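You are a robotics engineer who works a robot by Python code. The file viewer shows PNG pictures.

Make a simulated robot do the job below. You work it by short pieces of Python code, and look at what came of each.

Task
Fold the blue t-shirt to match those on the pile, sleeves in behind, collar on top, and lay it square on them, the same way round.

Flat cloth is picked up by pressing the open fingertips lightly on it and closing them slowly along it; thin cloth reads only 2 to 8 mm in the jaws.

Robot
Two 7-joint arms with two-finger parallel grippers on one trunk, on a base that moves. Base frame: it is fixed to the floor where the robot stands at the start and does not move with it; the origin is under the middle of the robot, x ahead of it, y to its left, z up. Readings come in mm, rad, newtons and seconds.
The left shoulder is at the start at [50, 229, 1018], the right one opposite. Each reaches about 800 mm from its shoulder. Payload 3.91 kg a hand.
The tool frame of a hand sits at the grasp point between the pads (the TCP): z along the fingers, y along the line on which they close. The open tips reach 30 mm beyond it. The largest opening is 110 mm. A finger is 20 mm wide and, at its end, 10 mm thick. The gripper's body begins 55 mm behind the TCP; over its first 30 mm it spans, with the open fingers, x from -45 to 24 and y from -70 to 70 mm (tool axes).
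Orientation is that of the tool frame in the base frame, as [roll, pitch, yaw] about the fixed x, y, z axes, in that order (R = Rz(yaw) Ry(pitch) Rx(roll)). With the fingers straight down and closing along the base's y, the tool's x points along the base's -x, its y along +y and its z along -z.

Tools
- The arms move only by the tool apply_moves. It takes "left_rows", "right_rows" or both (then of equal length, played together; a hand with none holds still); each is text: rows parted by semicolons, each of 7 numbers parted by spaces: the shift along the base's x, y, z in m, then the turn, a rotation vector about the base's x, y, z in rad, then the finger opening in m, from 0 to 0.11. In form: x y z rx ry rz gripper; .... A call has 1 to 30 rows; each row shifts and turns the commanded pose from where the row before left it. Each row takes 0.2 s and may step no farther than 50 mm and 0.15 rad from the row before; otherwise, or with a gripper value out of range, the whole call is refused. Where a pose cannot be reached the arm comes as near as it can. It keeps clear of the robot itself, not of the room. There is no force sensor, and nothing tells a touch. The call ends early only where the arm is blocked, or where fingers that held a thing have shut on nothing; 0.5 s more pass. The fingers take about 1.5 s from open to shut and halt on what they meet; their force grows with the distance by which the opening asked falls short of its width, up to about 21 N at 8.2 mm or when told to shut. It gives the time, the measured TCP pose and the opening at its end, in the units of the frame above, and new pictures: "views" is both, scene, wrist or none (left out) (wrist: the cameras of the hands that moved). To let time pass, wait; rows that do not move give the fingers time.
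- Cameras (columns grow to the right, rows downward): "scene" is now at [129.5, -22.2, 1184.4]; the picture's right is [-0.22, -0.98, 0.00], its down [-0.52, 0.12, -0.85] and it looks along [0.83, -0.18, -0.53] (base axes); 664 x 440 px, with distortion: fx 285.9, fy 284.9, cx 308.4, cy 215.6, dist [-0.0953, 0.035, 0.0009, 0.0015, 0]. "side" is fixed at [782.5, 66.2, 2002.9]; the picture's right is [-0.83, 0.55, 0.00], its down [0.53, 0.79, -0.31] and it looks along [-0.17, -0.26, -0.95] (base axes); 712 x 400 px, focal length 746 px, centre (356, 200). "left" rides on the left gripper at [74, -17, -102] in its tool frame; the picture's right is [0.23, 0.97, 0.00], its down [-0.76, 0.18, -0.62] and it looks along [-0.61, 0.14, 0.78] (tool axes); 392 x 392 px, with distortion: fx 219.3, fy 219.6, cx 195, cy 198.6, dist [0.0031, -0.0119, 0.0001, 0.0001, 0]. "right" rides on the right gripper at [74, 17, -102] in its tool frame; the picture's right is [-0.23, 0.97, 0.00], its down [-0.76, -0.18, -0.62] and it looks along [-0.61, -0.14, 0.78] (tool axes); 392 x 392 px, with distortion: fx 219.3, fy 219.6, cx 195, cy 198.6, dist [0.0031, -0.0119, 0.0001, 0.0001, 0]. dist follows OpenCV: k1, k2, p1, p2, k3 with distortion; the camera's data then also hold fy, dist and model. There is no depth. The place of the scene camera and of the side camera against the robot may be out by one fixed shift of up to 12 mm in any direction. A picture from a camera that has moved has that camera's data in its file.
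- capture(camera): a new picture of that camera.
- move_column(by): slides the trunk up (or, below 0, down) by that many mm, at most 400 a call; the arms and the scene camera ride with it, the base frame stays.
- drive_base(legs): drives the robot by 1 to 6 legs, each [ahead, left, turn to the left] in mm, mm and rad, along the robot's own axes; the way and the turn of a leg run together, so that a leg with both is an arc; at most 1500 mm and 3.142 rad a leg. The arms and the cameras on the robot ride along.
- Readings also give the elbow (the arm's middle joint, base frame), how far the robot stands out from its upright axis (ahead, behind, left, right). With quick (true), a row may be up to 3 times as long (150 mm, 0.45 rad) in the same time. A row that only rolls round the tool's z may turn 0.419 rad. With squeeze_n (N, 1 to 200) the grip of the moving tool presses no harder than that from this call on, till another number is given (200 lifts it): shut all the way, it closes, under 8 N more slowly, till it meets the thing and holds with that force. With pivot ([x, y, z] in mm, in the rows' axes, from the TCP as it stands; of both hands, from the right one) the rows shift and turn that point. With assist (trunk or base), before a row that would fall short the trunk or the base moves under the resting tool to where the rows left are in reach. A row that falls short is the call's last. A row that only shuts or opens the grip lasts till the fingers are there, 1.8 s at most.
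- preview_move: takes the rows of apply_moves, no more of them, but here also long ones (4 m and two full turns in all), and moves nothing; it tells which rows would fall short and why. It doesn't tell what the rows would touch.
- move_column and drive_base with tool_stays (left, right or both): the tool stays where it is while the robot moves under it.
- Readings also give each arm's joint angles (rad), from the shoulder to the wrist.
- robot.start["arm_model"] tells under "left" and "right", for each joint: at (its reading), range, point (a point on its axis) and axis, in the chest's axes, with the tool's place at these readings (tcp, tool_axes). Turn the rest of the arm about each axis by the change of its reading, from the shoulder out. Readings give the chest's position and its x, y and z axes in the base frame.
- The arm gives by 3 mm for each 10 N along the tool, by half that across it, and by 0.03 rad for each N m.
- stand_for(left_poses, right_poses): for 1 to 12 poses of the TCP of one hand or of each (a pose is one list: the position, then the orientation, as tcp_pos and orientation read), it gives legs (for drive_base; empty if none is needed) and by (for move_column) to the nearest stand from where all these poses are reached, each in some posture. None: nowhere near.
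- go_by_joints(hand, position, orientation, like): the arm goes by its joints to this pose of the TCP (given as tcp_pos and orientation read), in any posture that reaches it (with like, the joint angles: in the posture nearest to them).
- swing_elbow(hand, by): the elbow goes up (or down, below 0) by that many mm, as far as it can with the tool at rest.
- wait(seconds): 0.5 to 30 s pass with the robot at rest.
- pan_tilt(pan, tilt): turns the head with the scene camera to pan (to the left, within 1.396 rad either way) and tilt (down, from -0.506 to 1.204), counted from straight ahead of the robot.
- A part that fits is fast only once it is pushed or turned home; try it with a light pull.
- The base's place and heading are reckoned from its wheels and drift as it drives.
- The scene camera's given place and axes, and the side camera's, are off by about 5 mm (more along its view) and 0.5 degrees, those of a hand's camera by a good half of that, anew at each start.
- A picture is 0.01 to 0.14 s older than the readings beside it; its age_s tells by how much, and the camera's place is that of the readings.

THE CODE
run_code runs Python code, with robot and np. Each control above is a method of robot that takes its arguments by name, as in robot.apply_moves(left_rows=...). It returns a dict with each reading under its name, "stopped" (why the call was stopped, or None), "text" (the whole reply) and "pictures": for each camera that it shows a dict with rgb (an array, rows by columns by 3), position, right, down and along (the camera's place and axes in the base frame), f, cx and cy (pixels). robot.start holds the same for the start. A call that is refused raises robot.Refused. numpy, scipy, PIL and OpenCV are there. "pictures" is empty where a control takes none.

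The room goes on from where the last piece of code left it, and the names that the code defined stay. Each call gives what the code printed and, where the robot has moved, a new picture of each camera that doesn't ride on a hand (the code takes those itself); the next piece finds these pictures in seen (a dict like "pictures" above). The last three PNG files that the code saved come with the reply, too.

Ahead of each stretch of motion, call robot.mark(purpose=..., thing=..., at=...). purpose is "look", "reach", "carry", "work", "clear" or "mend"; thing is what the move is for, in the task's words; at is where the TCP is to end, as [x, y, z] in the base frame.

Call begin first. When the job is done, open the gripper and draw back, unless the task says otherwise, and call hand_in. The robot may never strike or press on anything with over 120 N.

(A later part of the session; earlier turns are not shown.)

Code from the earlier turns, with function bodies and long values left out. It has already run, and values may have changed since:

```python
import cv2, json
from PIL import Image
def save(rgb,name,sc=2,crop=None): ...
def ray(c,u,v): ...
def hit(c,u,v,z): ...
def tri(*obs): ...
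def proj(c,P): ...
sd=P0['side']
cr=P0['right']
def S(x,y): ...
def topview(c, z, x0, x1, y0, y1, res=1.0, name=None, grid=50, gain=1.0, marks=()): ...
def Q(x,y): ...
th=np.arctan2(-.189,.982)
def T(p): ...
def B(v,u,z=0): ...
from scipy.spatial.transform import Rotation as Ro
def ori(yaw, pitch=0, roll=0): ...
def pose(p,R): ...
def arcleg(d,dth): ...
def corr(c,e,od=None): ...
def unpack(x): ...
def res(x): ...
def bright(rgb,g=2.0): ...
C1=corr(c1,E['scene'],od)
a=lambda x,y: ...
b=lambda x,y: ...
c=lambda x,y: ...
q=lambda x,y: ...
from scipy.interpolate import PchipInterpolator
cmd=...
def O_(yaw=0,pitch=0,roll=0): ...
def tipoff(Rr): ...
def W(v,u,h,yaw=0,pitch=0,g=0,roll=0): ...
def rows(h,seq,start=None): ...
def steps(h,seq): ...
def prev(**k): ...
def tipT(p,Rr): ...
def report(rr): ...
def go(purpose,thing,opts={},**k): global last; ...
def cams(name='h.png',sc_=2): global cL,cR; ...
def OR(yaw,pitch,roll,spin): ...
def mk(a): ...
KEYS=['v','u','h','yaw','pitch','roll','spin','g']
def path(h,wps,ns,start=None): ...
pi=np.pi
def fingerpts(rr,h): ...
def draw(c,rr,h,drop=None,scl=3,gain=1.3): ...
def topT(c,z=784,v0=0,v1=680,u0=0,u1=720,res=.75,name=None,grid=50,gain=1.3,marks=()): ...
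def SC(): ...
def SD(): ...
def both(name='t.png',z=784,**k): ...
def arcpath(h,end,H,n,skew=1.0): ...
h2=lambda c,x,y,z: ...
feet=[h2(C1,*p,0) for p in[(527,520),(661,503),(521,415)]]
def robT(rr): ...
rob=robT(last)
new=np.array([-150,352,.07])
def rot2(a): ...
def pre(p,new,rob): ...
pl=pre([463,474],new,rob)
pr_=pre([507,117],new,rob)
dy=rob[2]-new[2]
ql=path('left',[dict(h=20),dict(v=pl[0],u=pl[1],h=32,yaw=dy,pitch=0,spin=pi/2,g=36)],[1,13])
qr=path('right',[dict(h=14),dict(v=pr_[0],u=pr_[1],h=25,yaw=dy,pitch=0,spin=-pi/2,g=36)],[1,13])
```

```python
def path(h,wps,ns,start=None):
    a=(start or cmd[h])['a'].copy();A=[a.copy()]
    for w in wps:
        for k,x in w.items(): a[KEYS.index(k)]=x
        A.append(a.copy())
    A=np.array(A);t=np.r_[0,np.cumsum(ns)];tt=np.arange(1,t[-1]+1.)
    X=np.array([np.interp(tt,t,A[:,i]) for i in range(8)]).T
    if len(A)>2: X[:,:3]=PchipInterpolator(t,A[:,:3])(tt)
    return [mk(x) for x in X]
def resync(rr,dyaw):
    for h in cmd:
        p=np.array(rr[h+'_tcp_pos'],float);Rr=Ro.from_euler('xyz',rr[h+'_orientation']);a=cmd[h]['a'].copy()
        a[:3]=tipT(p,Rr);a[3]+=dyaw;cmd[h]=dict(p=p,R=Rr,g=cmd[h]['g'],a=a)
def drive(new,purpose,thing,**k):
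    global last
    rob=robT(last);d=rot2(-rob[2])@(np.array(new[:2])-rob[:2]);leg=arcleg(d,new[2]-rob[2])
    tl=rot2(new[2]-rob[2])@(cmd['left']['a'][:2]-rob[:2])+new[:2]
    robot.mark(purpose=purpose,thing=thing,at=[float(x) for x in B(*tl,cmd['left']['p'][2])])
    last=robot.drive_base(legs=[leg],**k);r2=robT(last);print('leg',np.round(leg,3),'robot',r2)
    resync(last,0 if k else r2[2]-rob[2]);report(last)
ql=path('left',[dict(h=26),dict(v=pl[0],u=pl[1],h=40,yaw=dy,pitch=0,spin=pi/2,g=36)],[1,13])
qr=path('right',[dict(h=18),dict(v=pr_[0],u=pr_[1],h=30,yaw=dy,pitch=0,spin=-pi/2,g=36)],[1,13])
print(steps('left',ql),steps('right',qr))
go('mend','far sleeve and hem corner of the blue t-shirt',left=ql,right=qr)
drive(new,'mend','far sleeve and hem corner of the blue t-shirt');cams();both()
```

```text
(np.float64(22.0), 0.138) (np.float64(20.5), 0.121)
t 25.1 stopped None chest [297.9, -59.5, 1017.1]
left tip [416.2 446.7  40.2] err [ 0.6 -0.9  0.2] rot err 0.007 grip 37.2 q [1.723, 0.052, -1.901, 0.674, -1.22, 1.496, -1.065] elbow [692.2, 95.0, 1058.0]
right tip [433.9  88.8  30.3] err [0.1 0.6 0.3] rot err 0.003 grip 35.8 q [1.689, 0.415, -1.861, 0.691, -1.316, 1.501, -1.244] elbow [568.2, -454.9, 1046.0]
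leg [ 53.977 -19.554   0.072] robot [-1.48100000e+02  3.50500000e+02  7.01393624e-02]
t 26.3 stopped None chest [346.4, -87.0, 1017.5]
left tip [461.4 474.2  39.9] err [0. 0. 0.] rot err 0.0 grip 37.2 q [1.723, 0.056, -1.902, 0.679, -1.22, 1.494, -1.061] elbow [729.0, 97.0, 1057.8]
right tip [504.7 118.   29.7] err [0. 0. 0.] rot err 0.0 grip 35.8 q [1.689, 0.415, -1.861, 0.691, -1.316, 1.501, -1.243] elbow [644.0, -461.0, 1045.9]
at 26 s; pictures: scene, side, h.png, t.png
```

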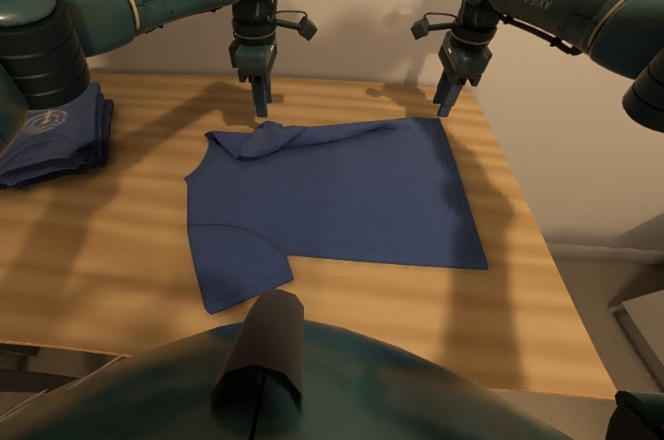

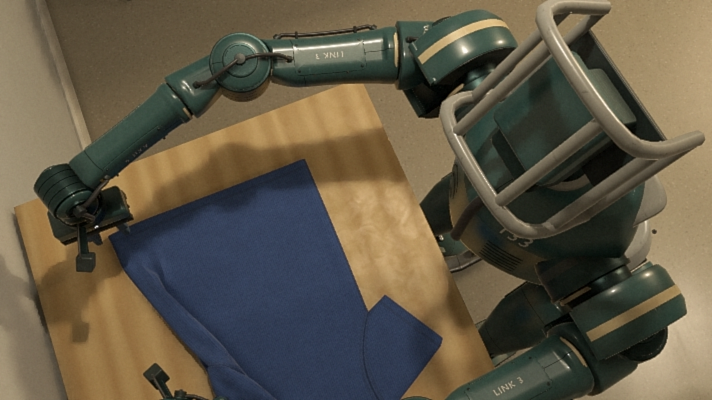

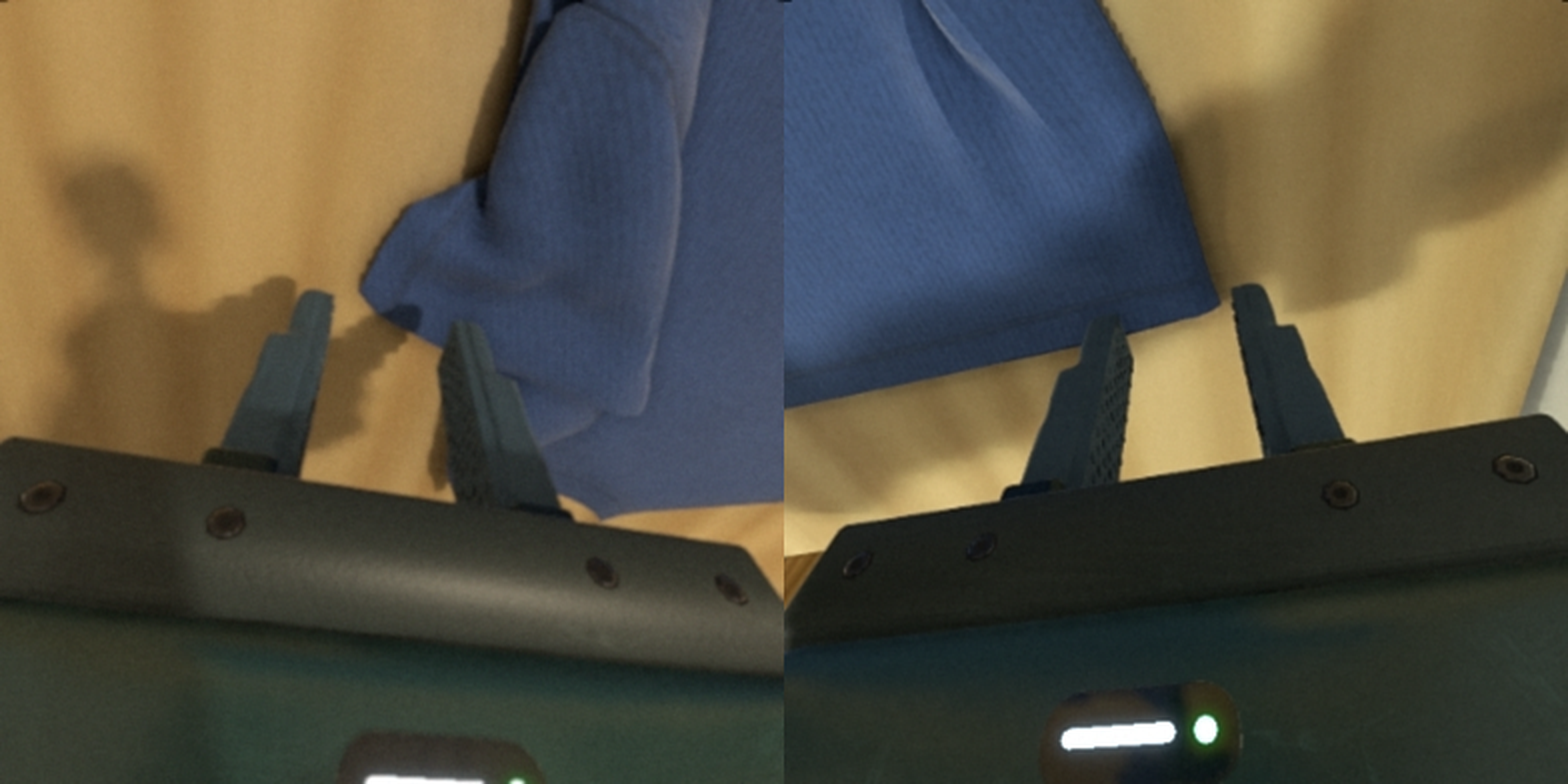

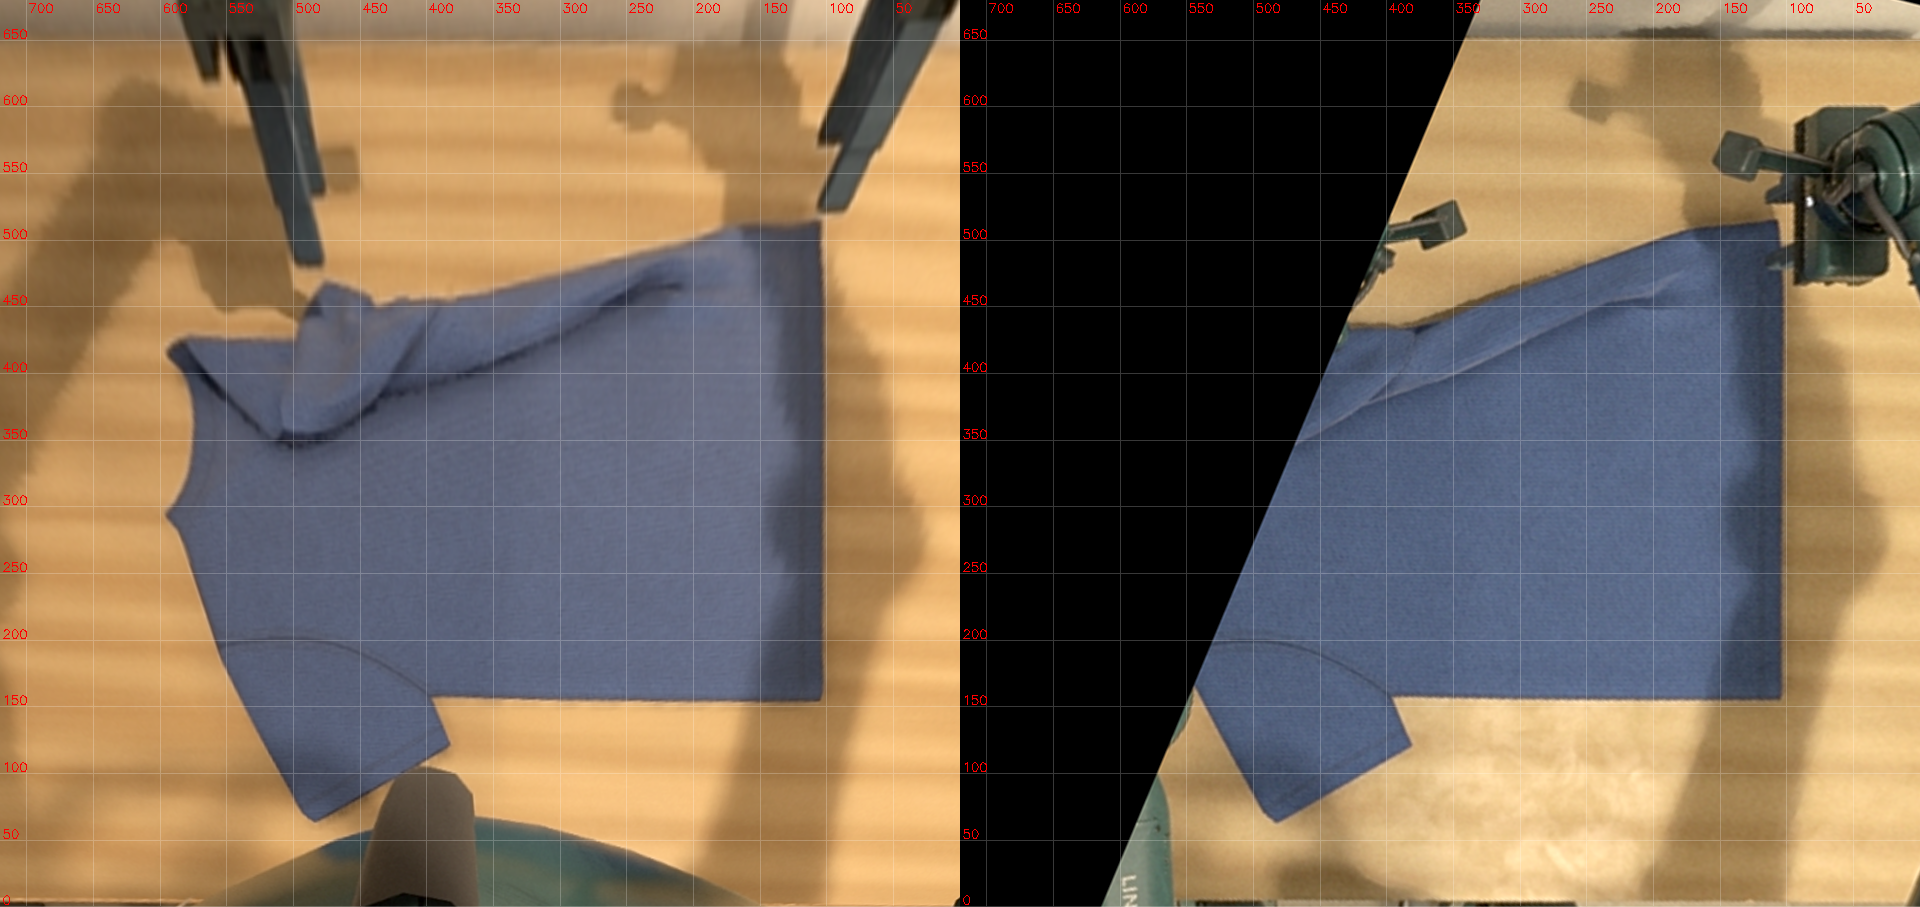

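```python
def near(c,v,u,z,w=70,res=.25,rects=()):
    im=topT(c,z,v-w,v+w,u-w,u+w,res,grid=10 if w<50 else 20,gain=1.6)
    for F in rects:
        q=np.array([T(p) for p in F]);cv2.polylines(im,[np.c_[(u+w-q[:,1])/res,(v+w-q[:,0])/res].astype(np.int32)],True,(0,255,0),1)
    return im
Image.fromarray(np.hstack([near(cL,440,470,786,90,.25,fingerpts(last,'left')),near(cR,490,130,780,90,.25,fingerpts(last,'right'))])).save('a.png')
```

```text
at 26 s; pictures: a.png
```

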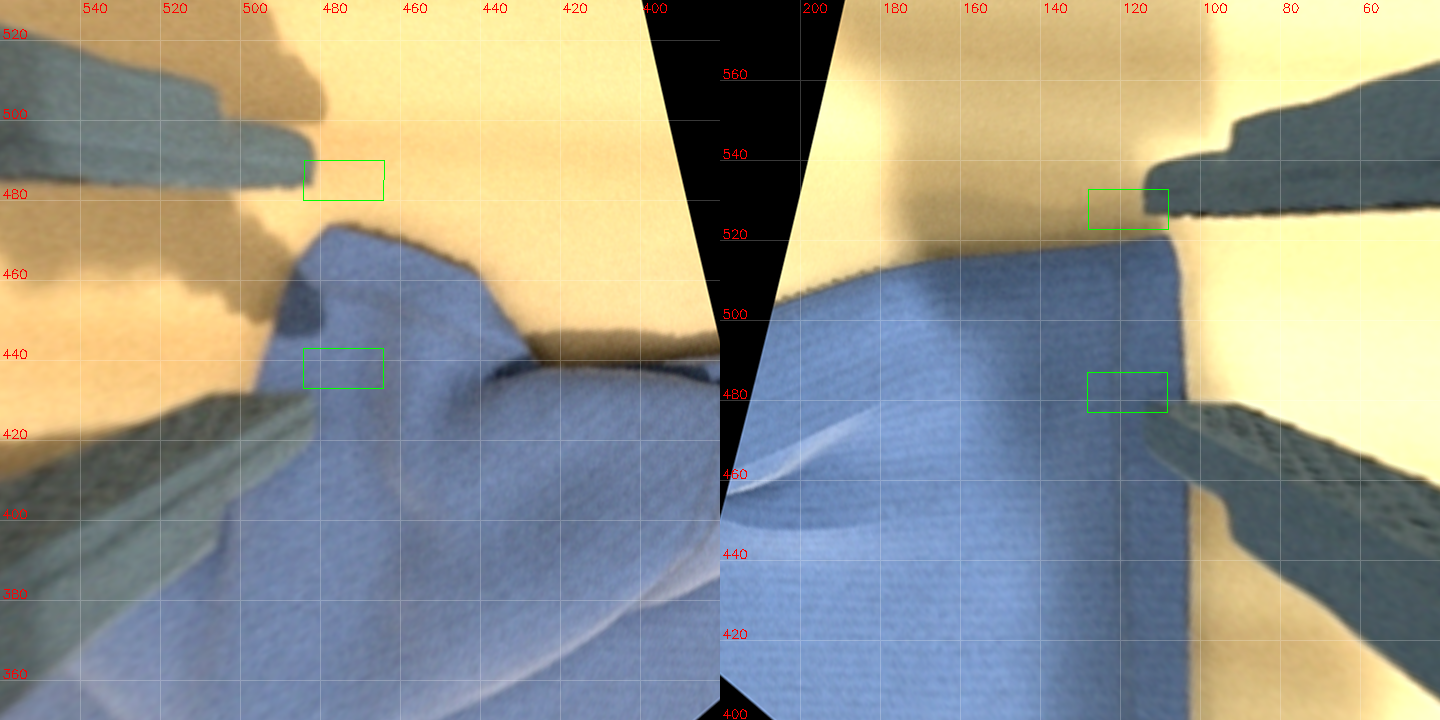

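```python
ql=path('left',[dict(v=466,u=472,h=10,g=34),dict(h=-0.5)],[2,2]);qr=path('right',[dict(v=507,u=117,h=6,g=35),dict(h=-5)],[2,2])
go('mend','far sleeve and hem corner of the blue t-shirt',left=ql,right=qr);cams()
```

```text
t 27.3 stopped None chest [345.7, -86.5, 1017.5]
left tip [466.  471.7   2.7] err [-0.  -0.4  3.2] rot err 0.004 grip 34.0 q [1.649, 0.024, -1.913, 0.618, -1.243, 1.442, -1.086] elbow [729.9, 86.9, 1034.9]
right tip [507.7 116.6  -1.3] err [ 0.4 -0.4  3.7] rot err 0.007 grip 35.8 q [1.63, 0.401, -1.861, 0.658, -1.325, 1.45, -1.269] elbow [646.9, -457.9, 1029.1]
at 27 s; pictures: scene, side, h.png
```

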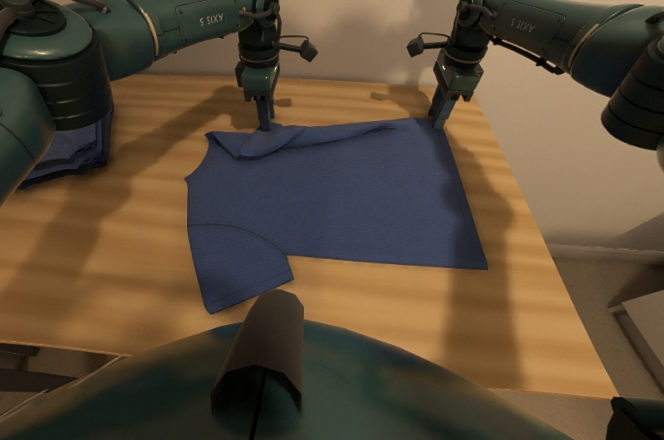

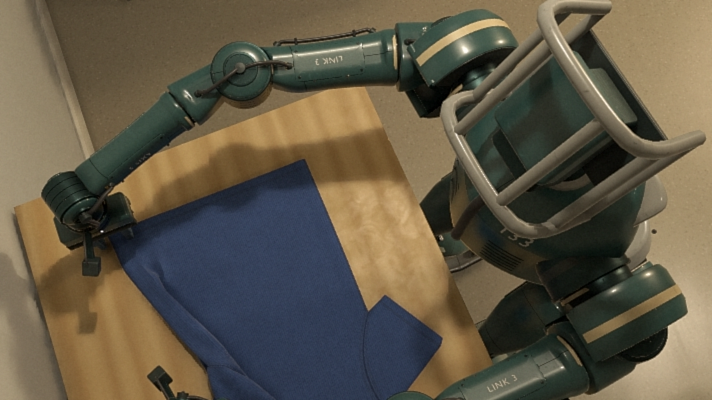

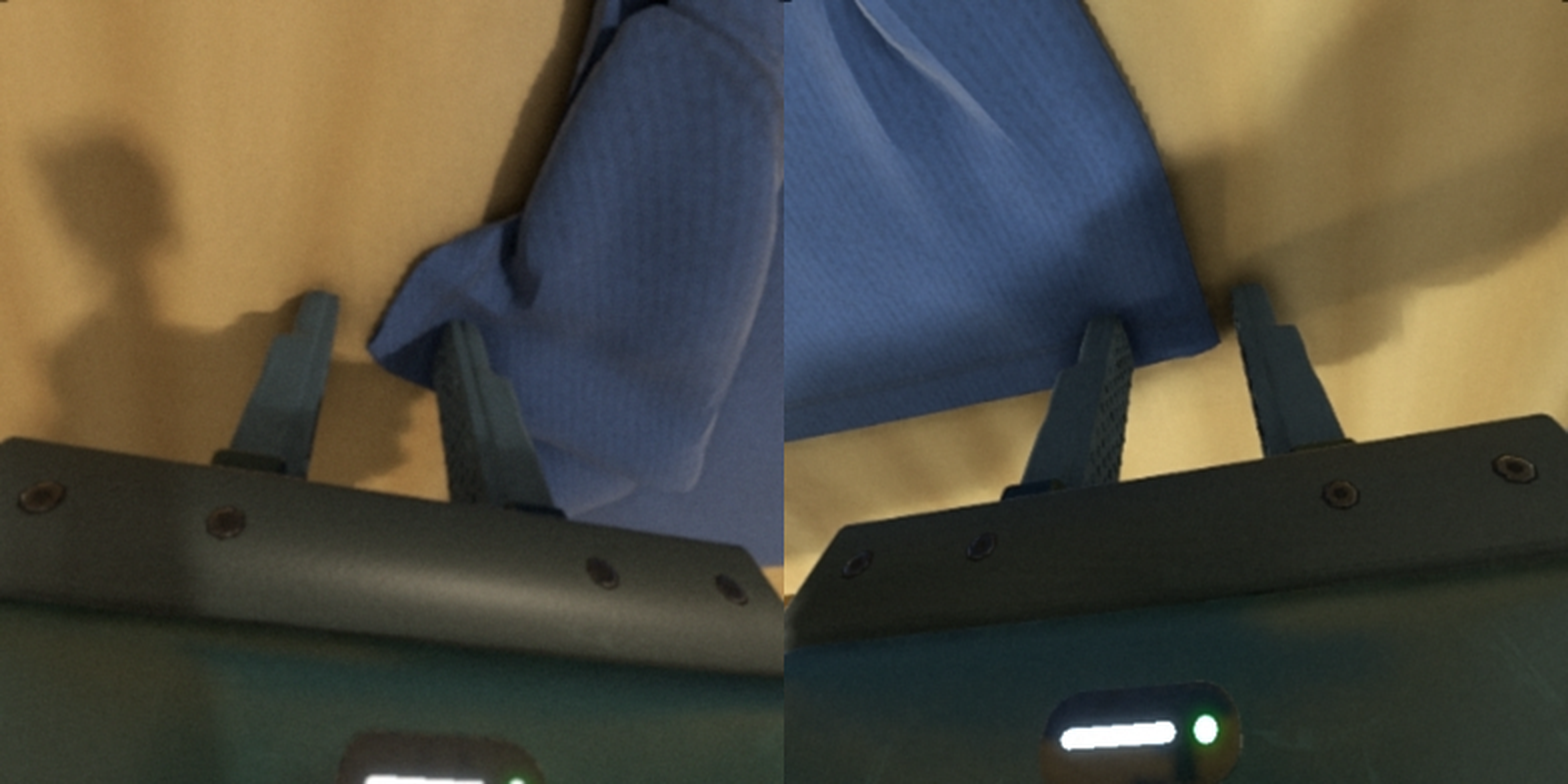

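```python
ql=path('left',[dict(v=452.5,g=5,h=0),dict(v=451.5,g=0),dict(g=0)],[6,1,1]);qr=path('right',[dict(v=493,g=5,h=-4),dict(v=492,g=0),dict(g=0)],[6,1,1])
go('mend','far sleeve and hem corner of the blue t-shirt',left=ql,right=qr);cams()
```

```text
t 29.0 stopped None chest [346.0, -86.6, 1017.2]
left tip [452.1 472.5   2.7] err [0.5 0.2 2.7] rot err 0.008 grip 5.6 q [1.681, 0.103, -1.916, 0.796, -1.255, 1.407, -0.995] elbow [732.0, 111.2, 1044.2]
right tip [493.  117.6  -1.1] err [1.  0.4 2.9] rot err 0.005 grip 2.4 q [1.655, 0.476, -1.868, 0.817, -1.339, 1.433, -1.189] elbow [635.9, -477.9, 1035.0]
at 29 s; pictures: scene, side, h.png
```

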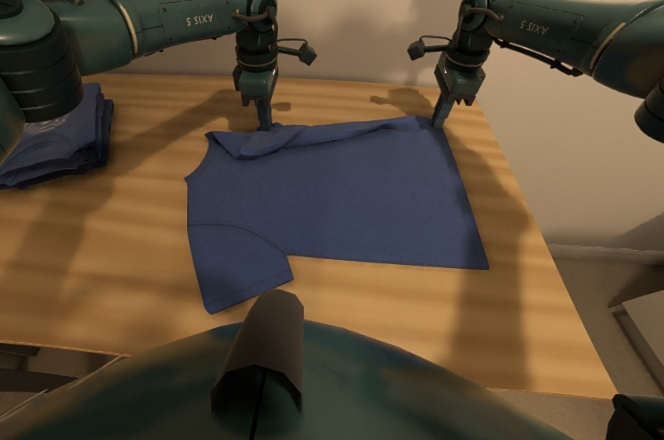

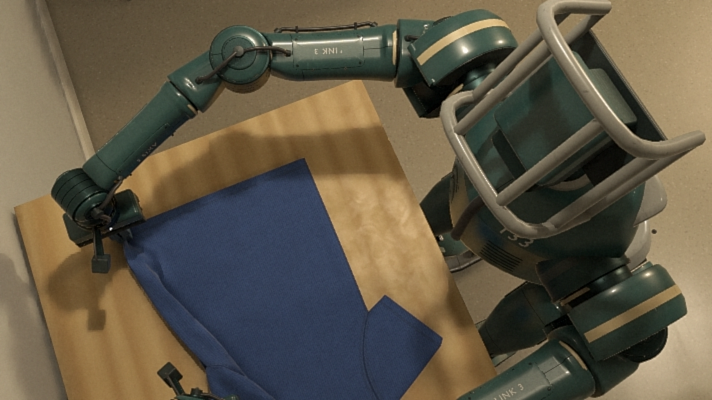

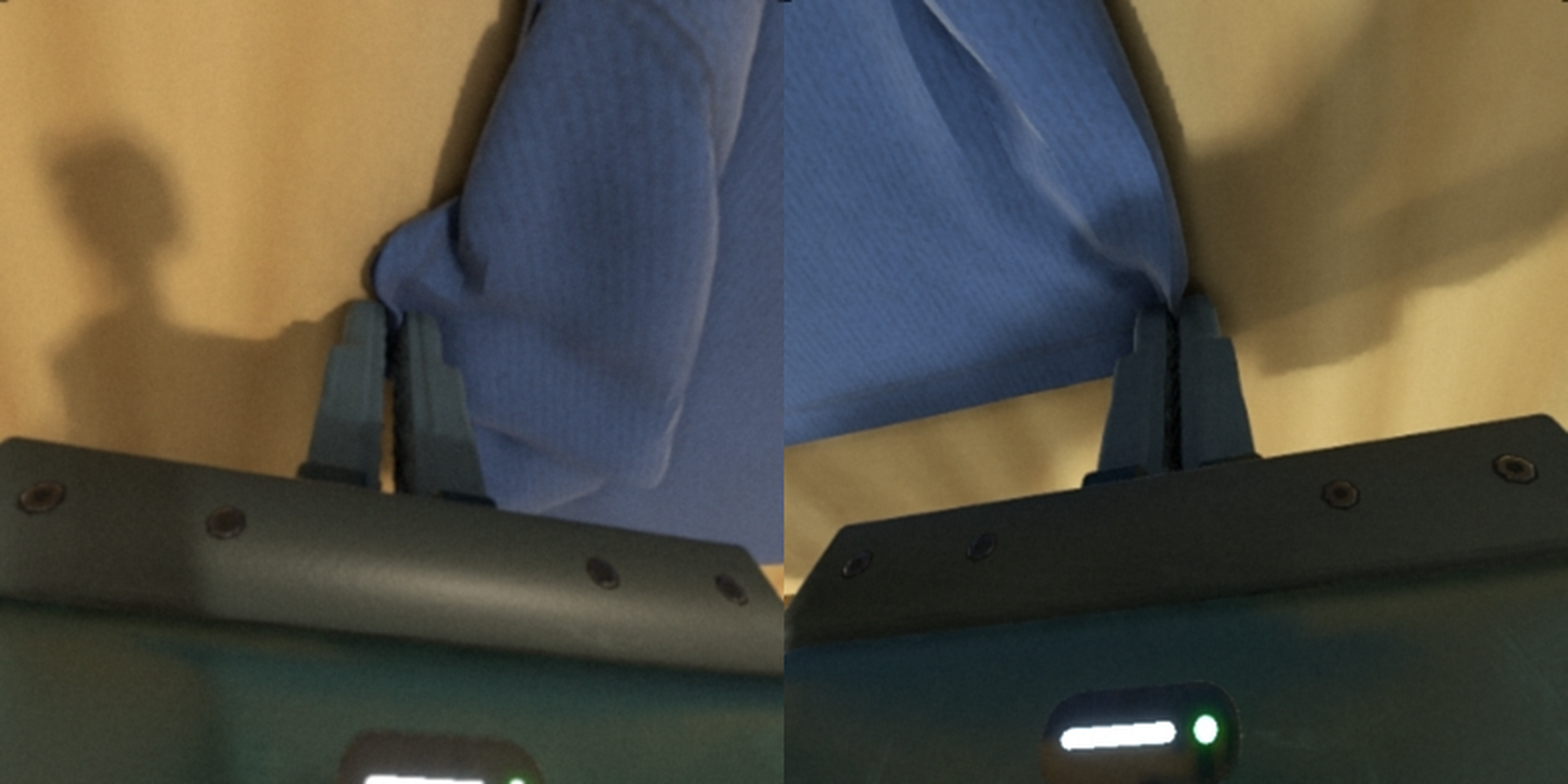

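```python
ql=path('left',[dict(v=458,u=474,h=75,pitch=.15),dict(v=445,u=475,h=152,pitch=.3)],[4,4]);qr=path('right',[dict(v=480,h=28,pitch=.15),dict(v=445,h=50,pitch=.3)],[4,4])
prev(left=ql,right=qr)
go('work','far side of the blue t-shirt',left=ql,right=qr);cams();both()
```

```text
{'left': (np.float64(20.1), 0.038), 'right': (np.float64(13.0), 0.038)}
every row is in reach
t 31.3 stopped None chest [346.3, -87.0, 1017.4]
left tip [444.2 474.9 152.2] err [-0.7 -0.   0.2] rot err 0.003 grip 2.2 q [2.009, 0.293, -1.888, 1.223, -1.33, 1.342, -0.759] elbow [706.0, 173.0, 1139.8]
right tip [445.3 117.1  50.2] err [0.4 0.1 0.2] rot err 0.004 grip 2.4 q [1.848, 0.827, -1.899, 1.546, -1.59, 1.241, -0.771] elbow [558.8, -560.4, 1072.1]
at 32 s; pictures: scene, side, h.png, t.png
```

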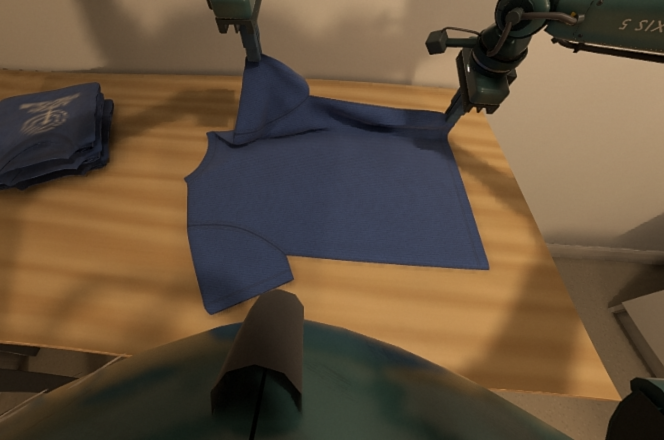

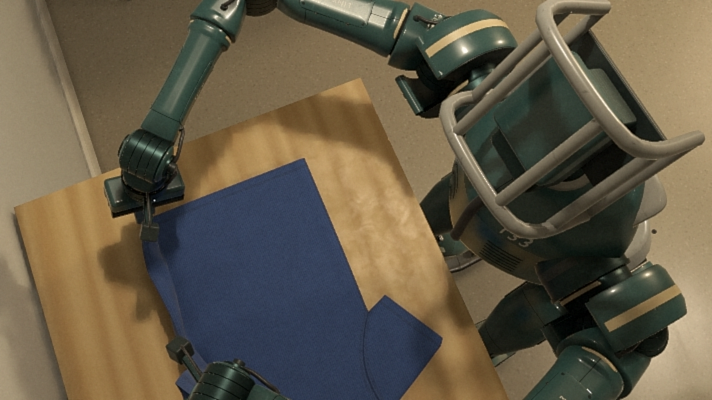

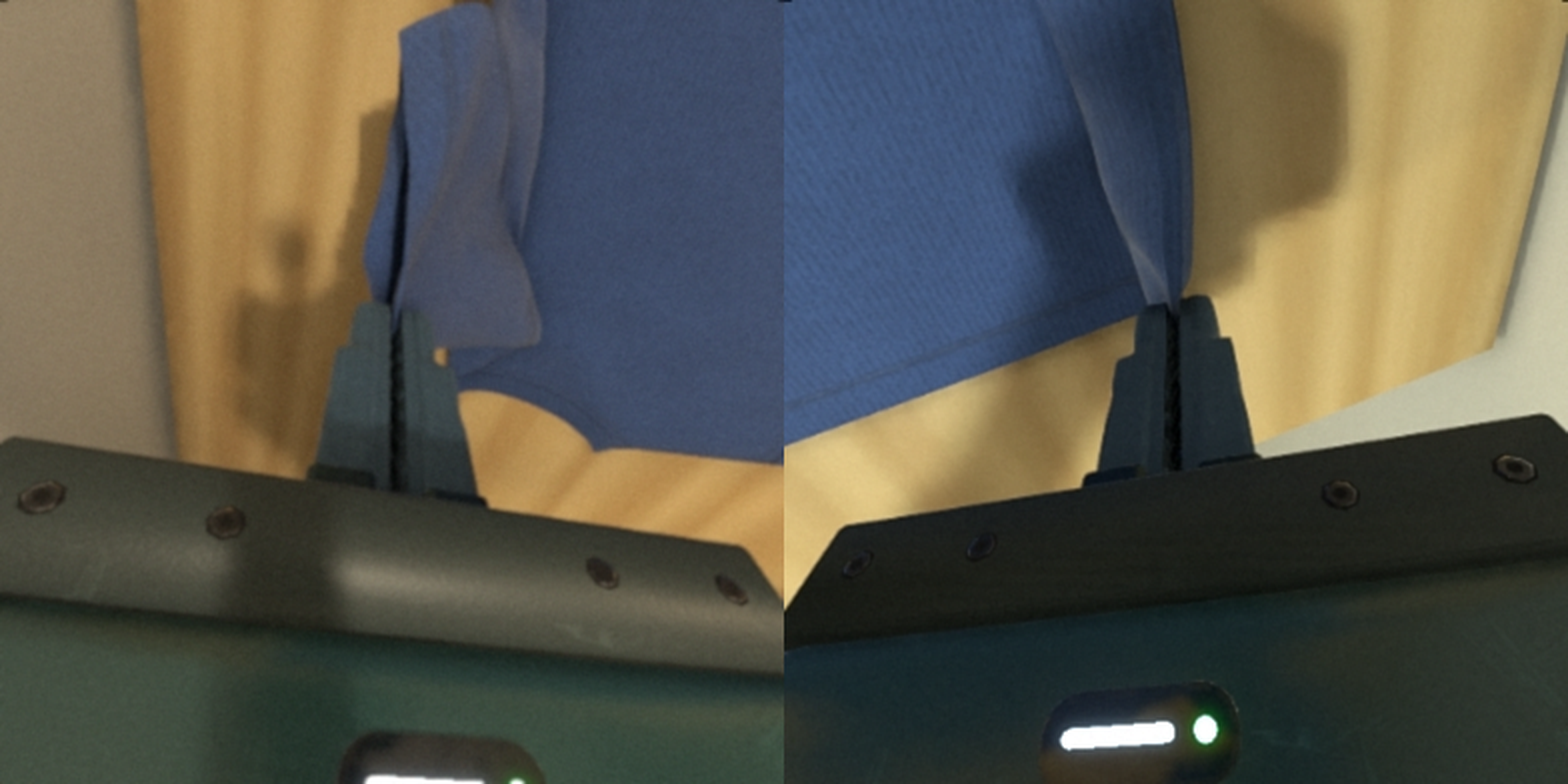

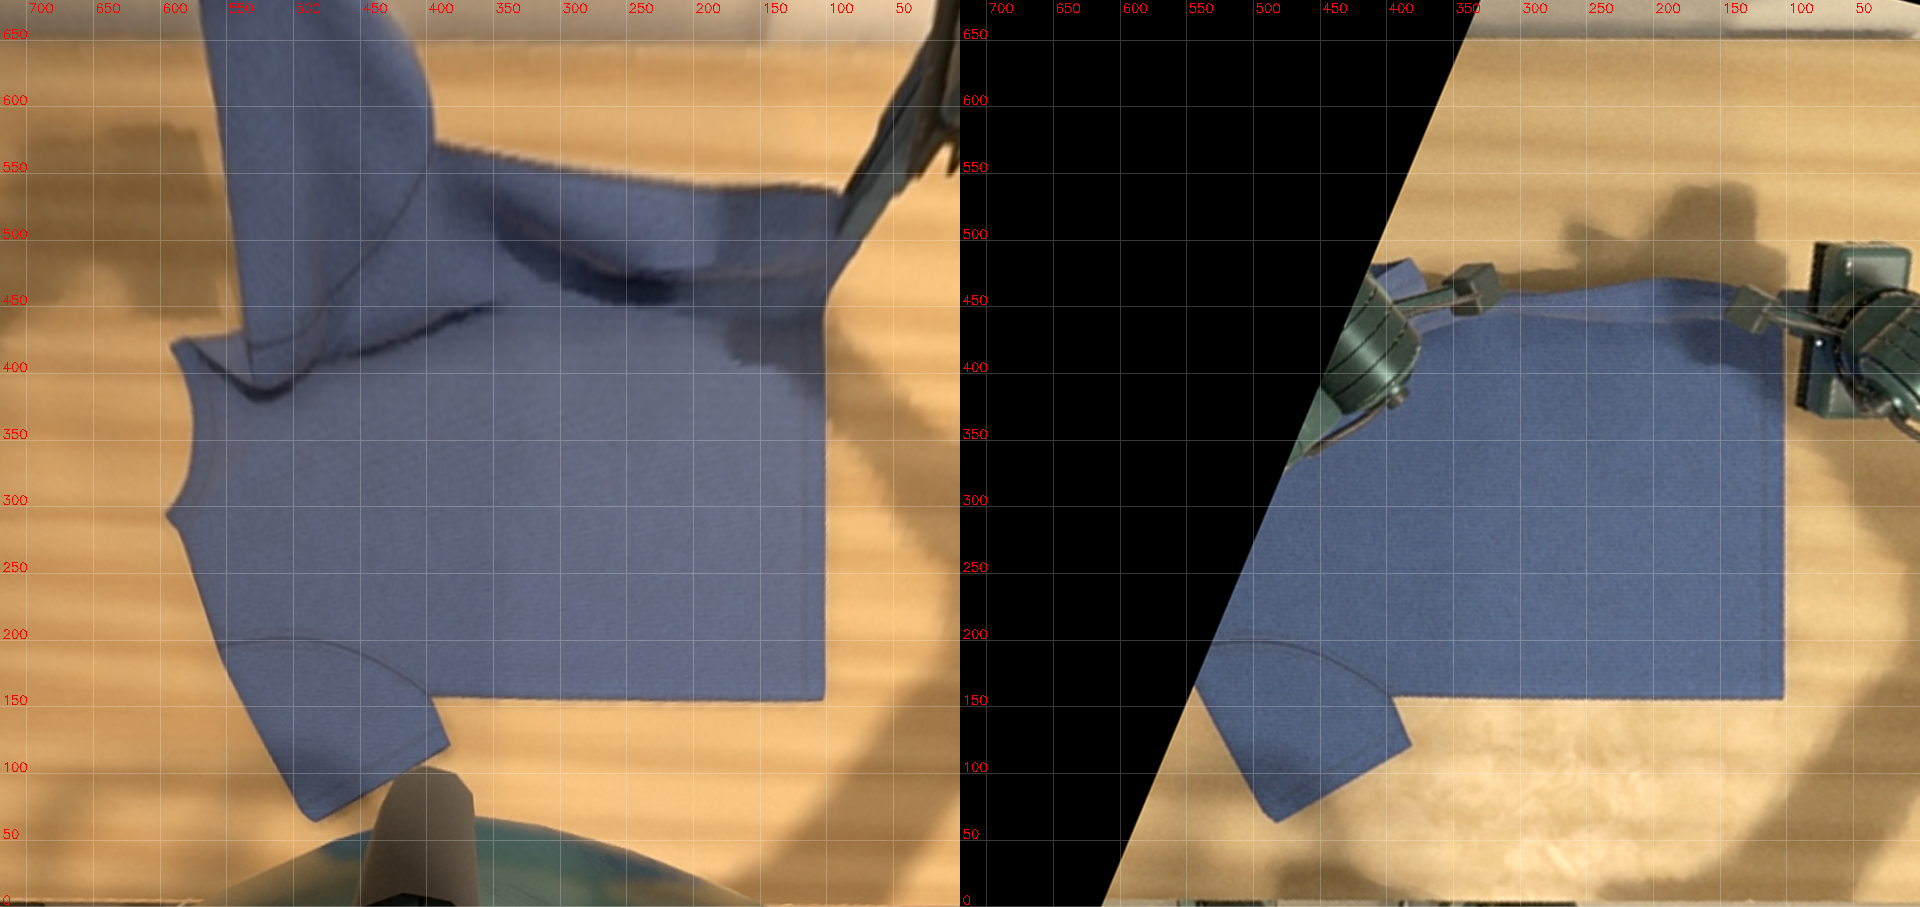

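```python
ql=path('left',[dict(v=500,u=478,h=160,pitch=.35)],[4]);qr=path('right',[dict(v=452,u=120,h=56)],[4])
prev(left=ql,right=qr)
go('work','far side of the blue t-shirt',left=ql,right=qr);cams();both()
```

```text
{'left': (np.float64(13.5), 0.013), 'right': (np.float64(2.4), 0)}
every row is in reach
t 33.3 stopped None chest [346.4, -87.0, 1017.4]
left tip [499.7 477.8 159.8] err [-0.2 -0.  -0.2] rot err 0.005 grip 2.2 q [1.944, 0.166, -1.873, 0.906, -1.346, 1.34, -0.932] elbow [715.3, 131.9, 1125.0]
right tip [452.7 119.6  56. ] err [ 0.8 -0.5  0. ] rot err 0.005 grip 2.4 q [1.848, 0.805, -1.89, 1.508, -1.578, 1.251, -0.791] elbow [564.0, -555.0, 1074.0]
at 34 s; pictures: scene, side, h.png, t.png
```

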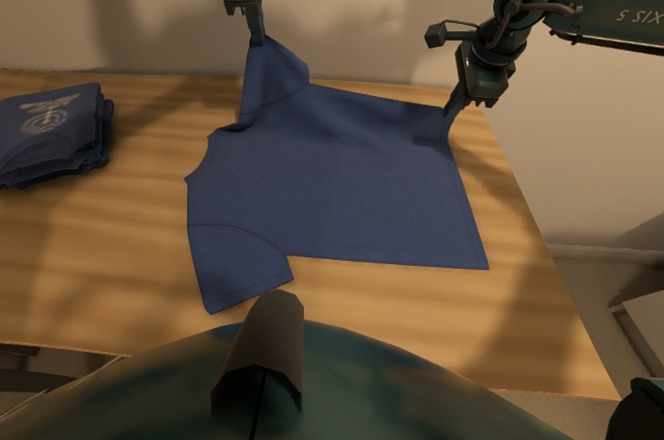

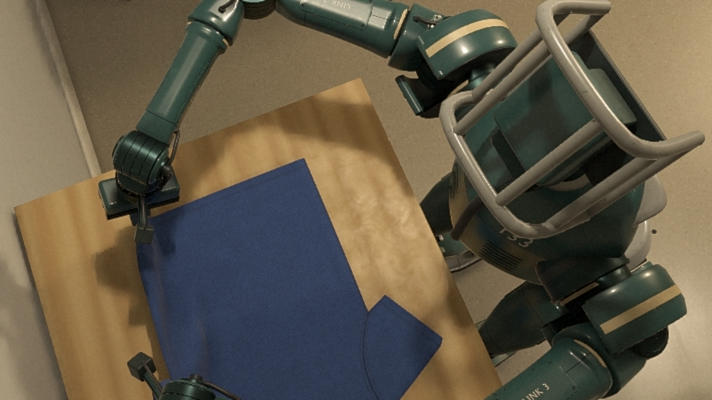

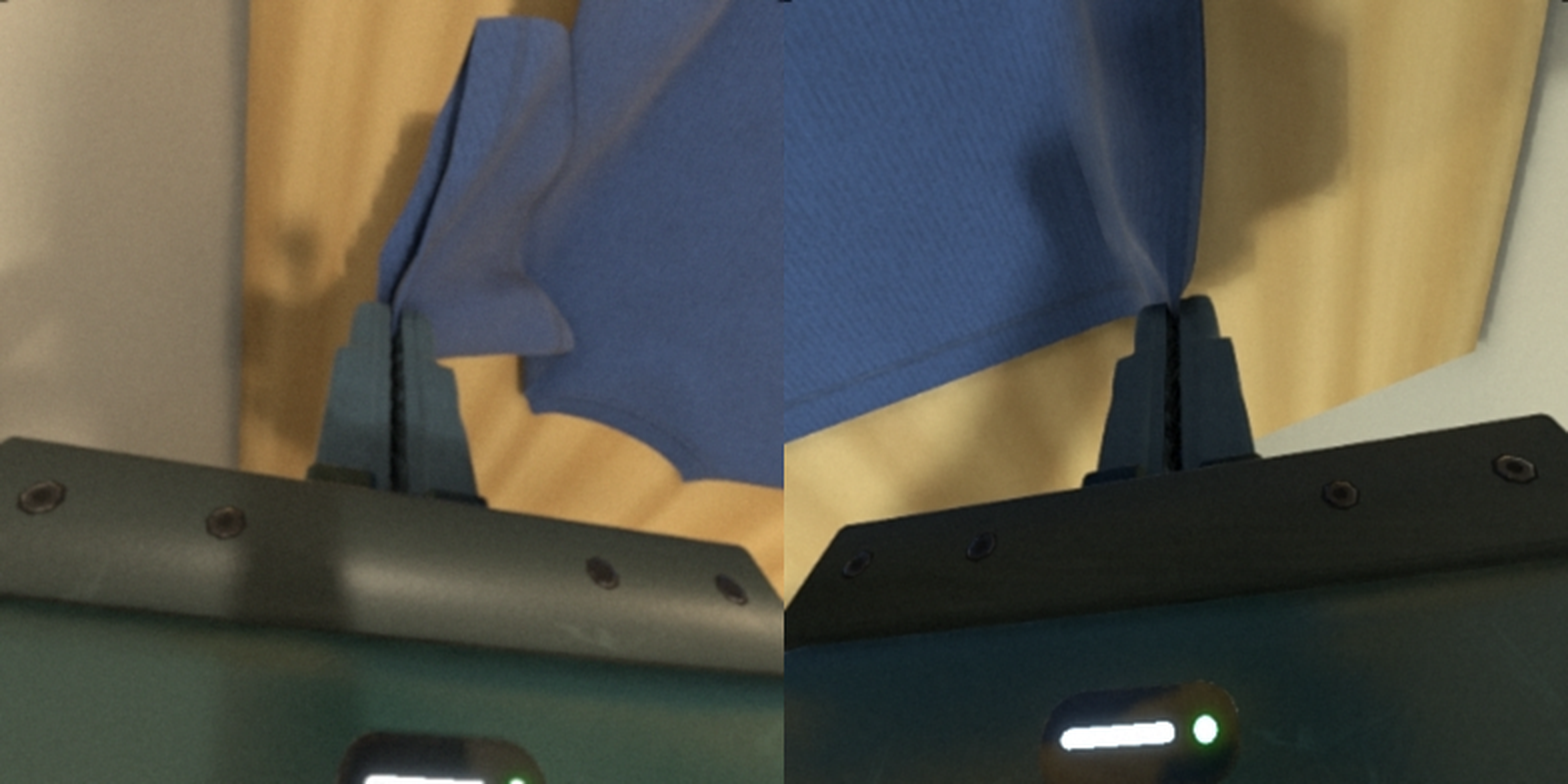

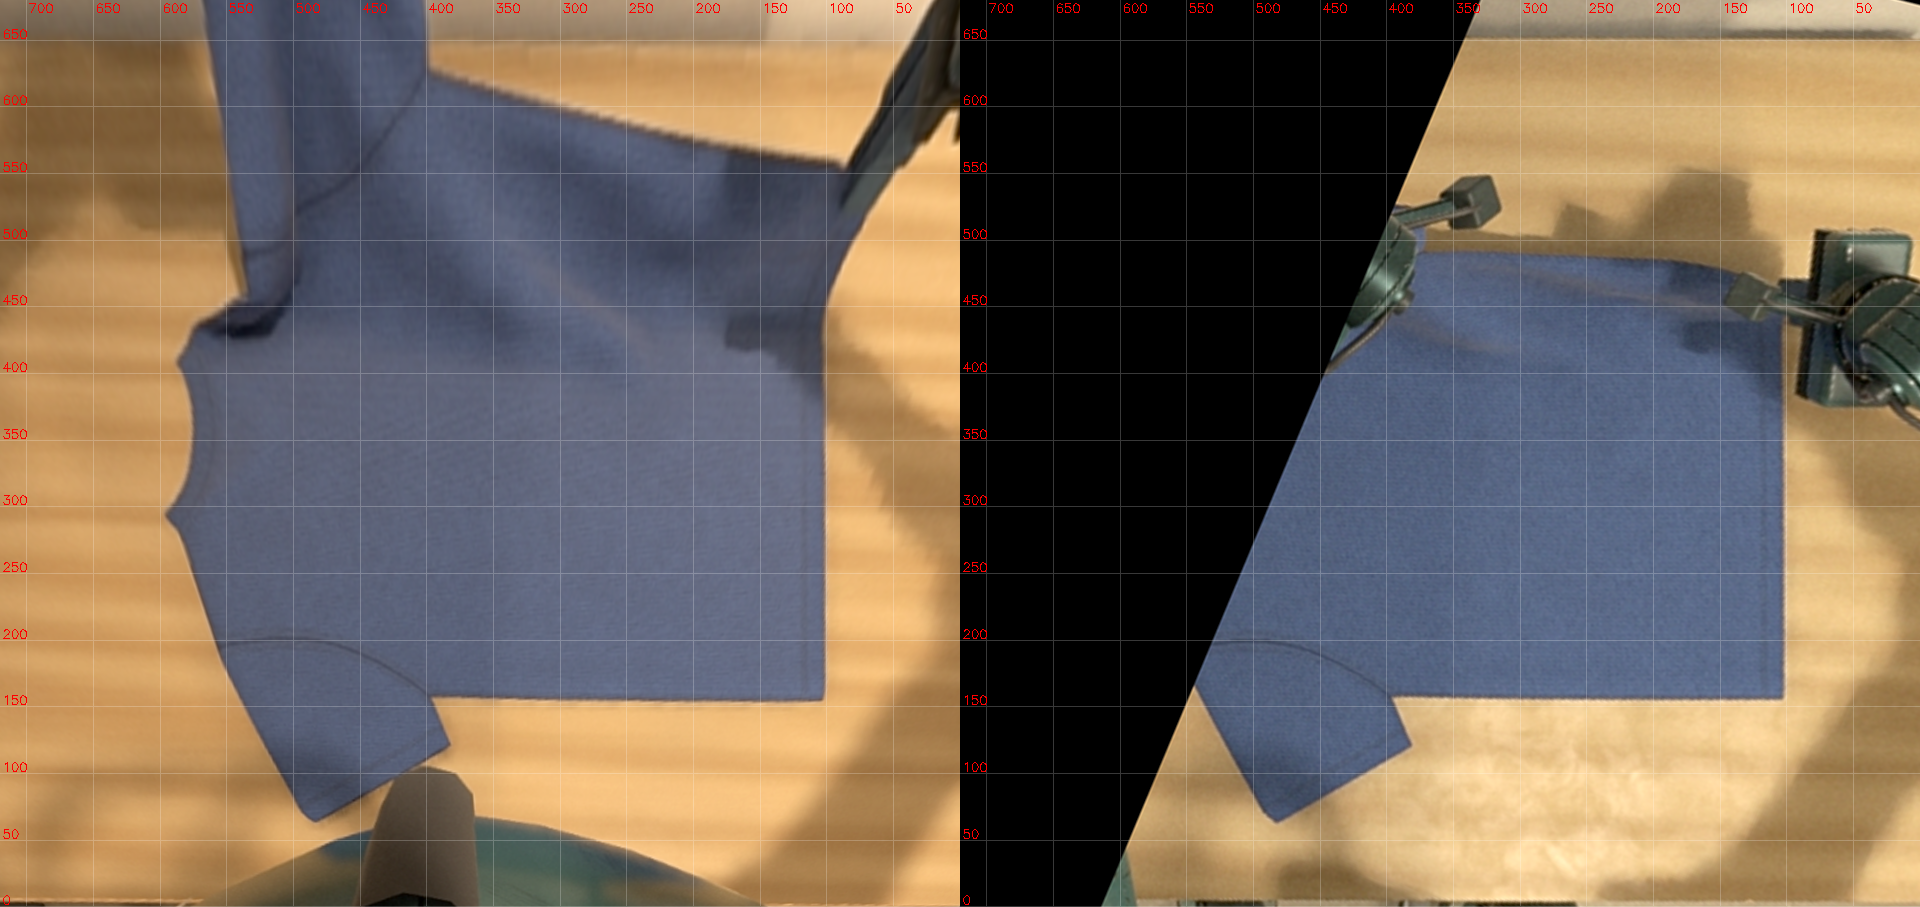

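```python
ql=path('left',[dict(v=430,u=476,h=150,pitch=.45),dict(v=355,h=108,pitch=.6),dict(v=312,u=476,h=55,pitch=.7),dict(v=300,h=26,pitch=.72)],[4,4,3,2])
qr=path('right',[dict(v=435,h=52,pitch=.45),dict(v=415,h=42,pitch=.6),dict(v=402,u=118,h=27,pitch=.7),dict(v=398,h=19,pitch=.72)],[4,4,3,2])
rr=prev(left=ql,right=qr)
if 'every row' in rr['text']:
    go('work','far side of the blue t-shirt',left=ql,right=qr);cams();both()
```

```text
{'left': (np.float64(25.4), 0.038), 'right': (np.float64(8.2), 0.038)}
every row is in reach
t 37.3 stopped None chest [346.4, -87.1, 1017.8]
left tip [300.2 476.5  26.4] err [0.4 0.4 0.4] rot err 0.004 grip 2.2 q [1.981, 0.508, -2.157, 2.267, -2.307, 1.189, 0.349] elbow [698.0, 239.0, 1119.0]
right tip [399.  118.3  19.7] err [1.  0.  0.7] rot err 0.002 grip 2.4 q [1.787, 1.08, -2.007, 2.091, -2.334, 1.044, -0.211] elbow [496.9, -601.9, 1044.9]
at 37 s; pictures: scene, side, h.png, t.png
```

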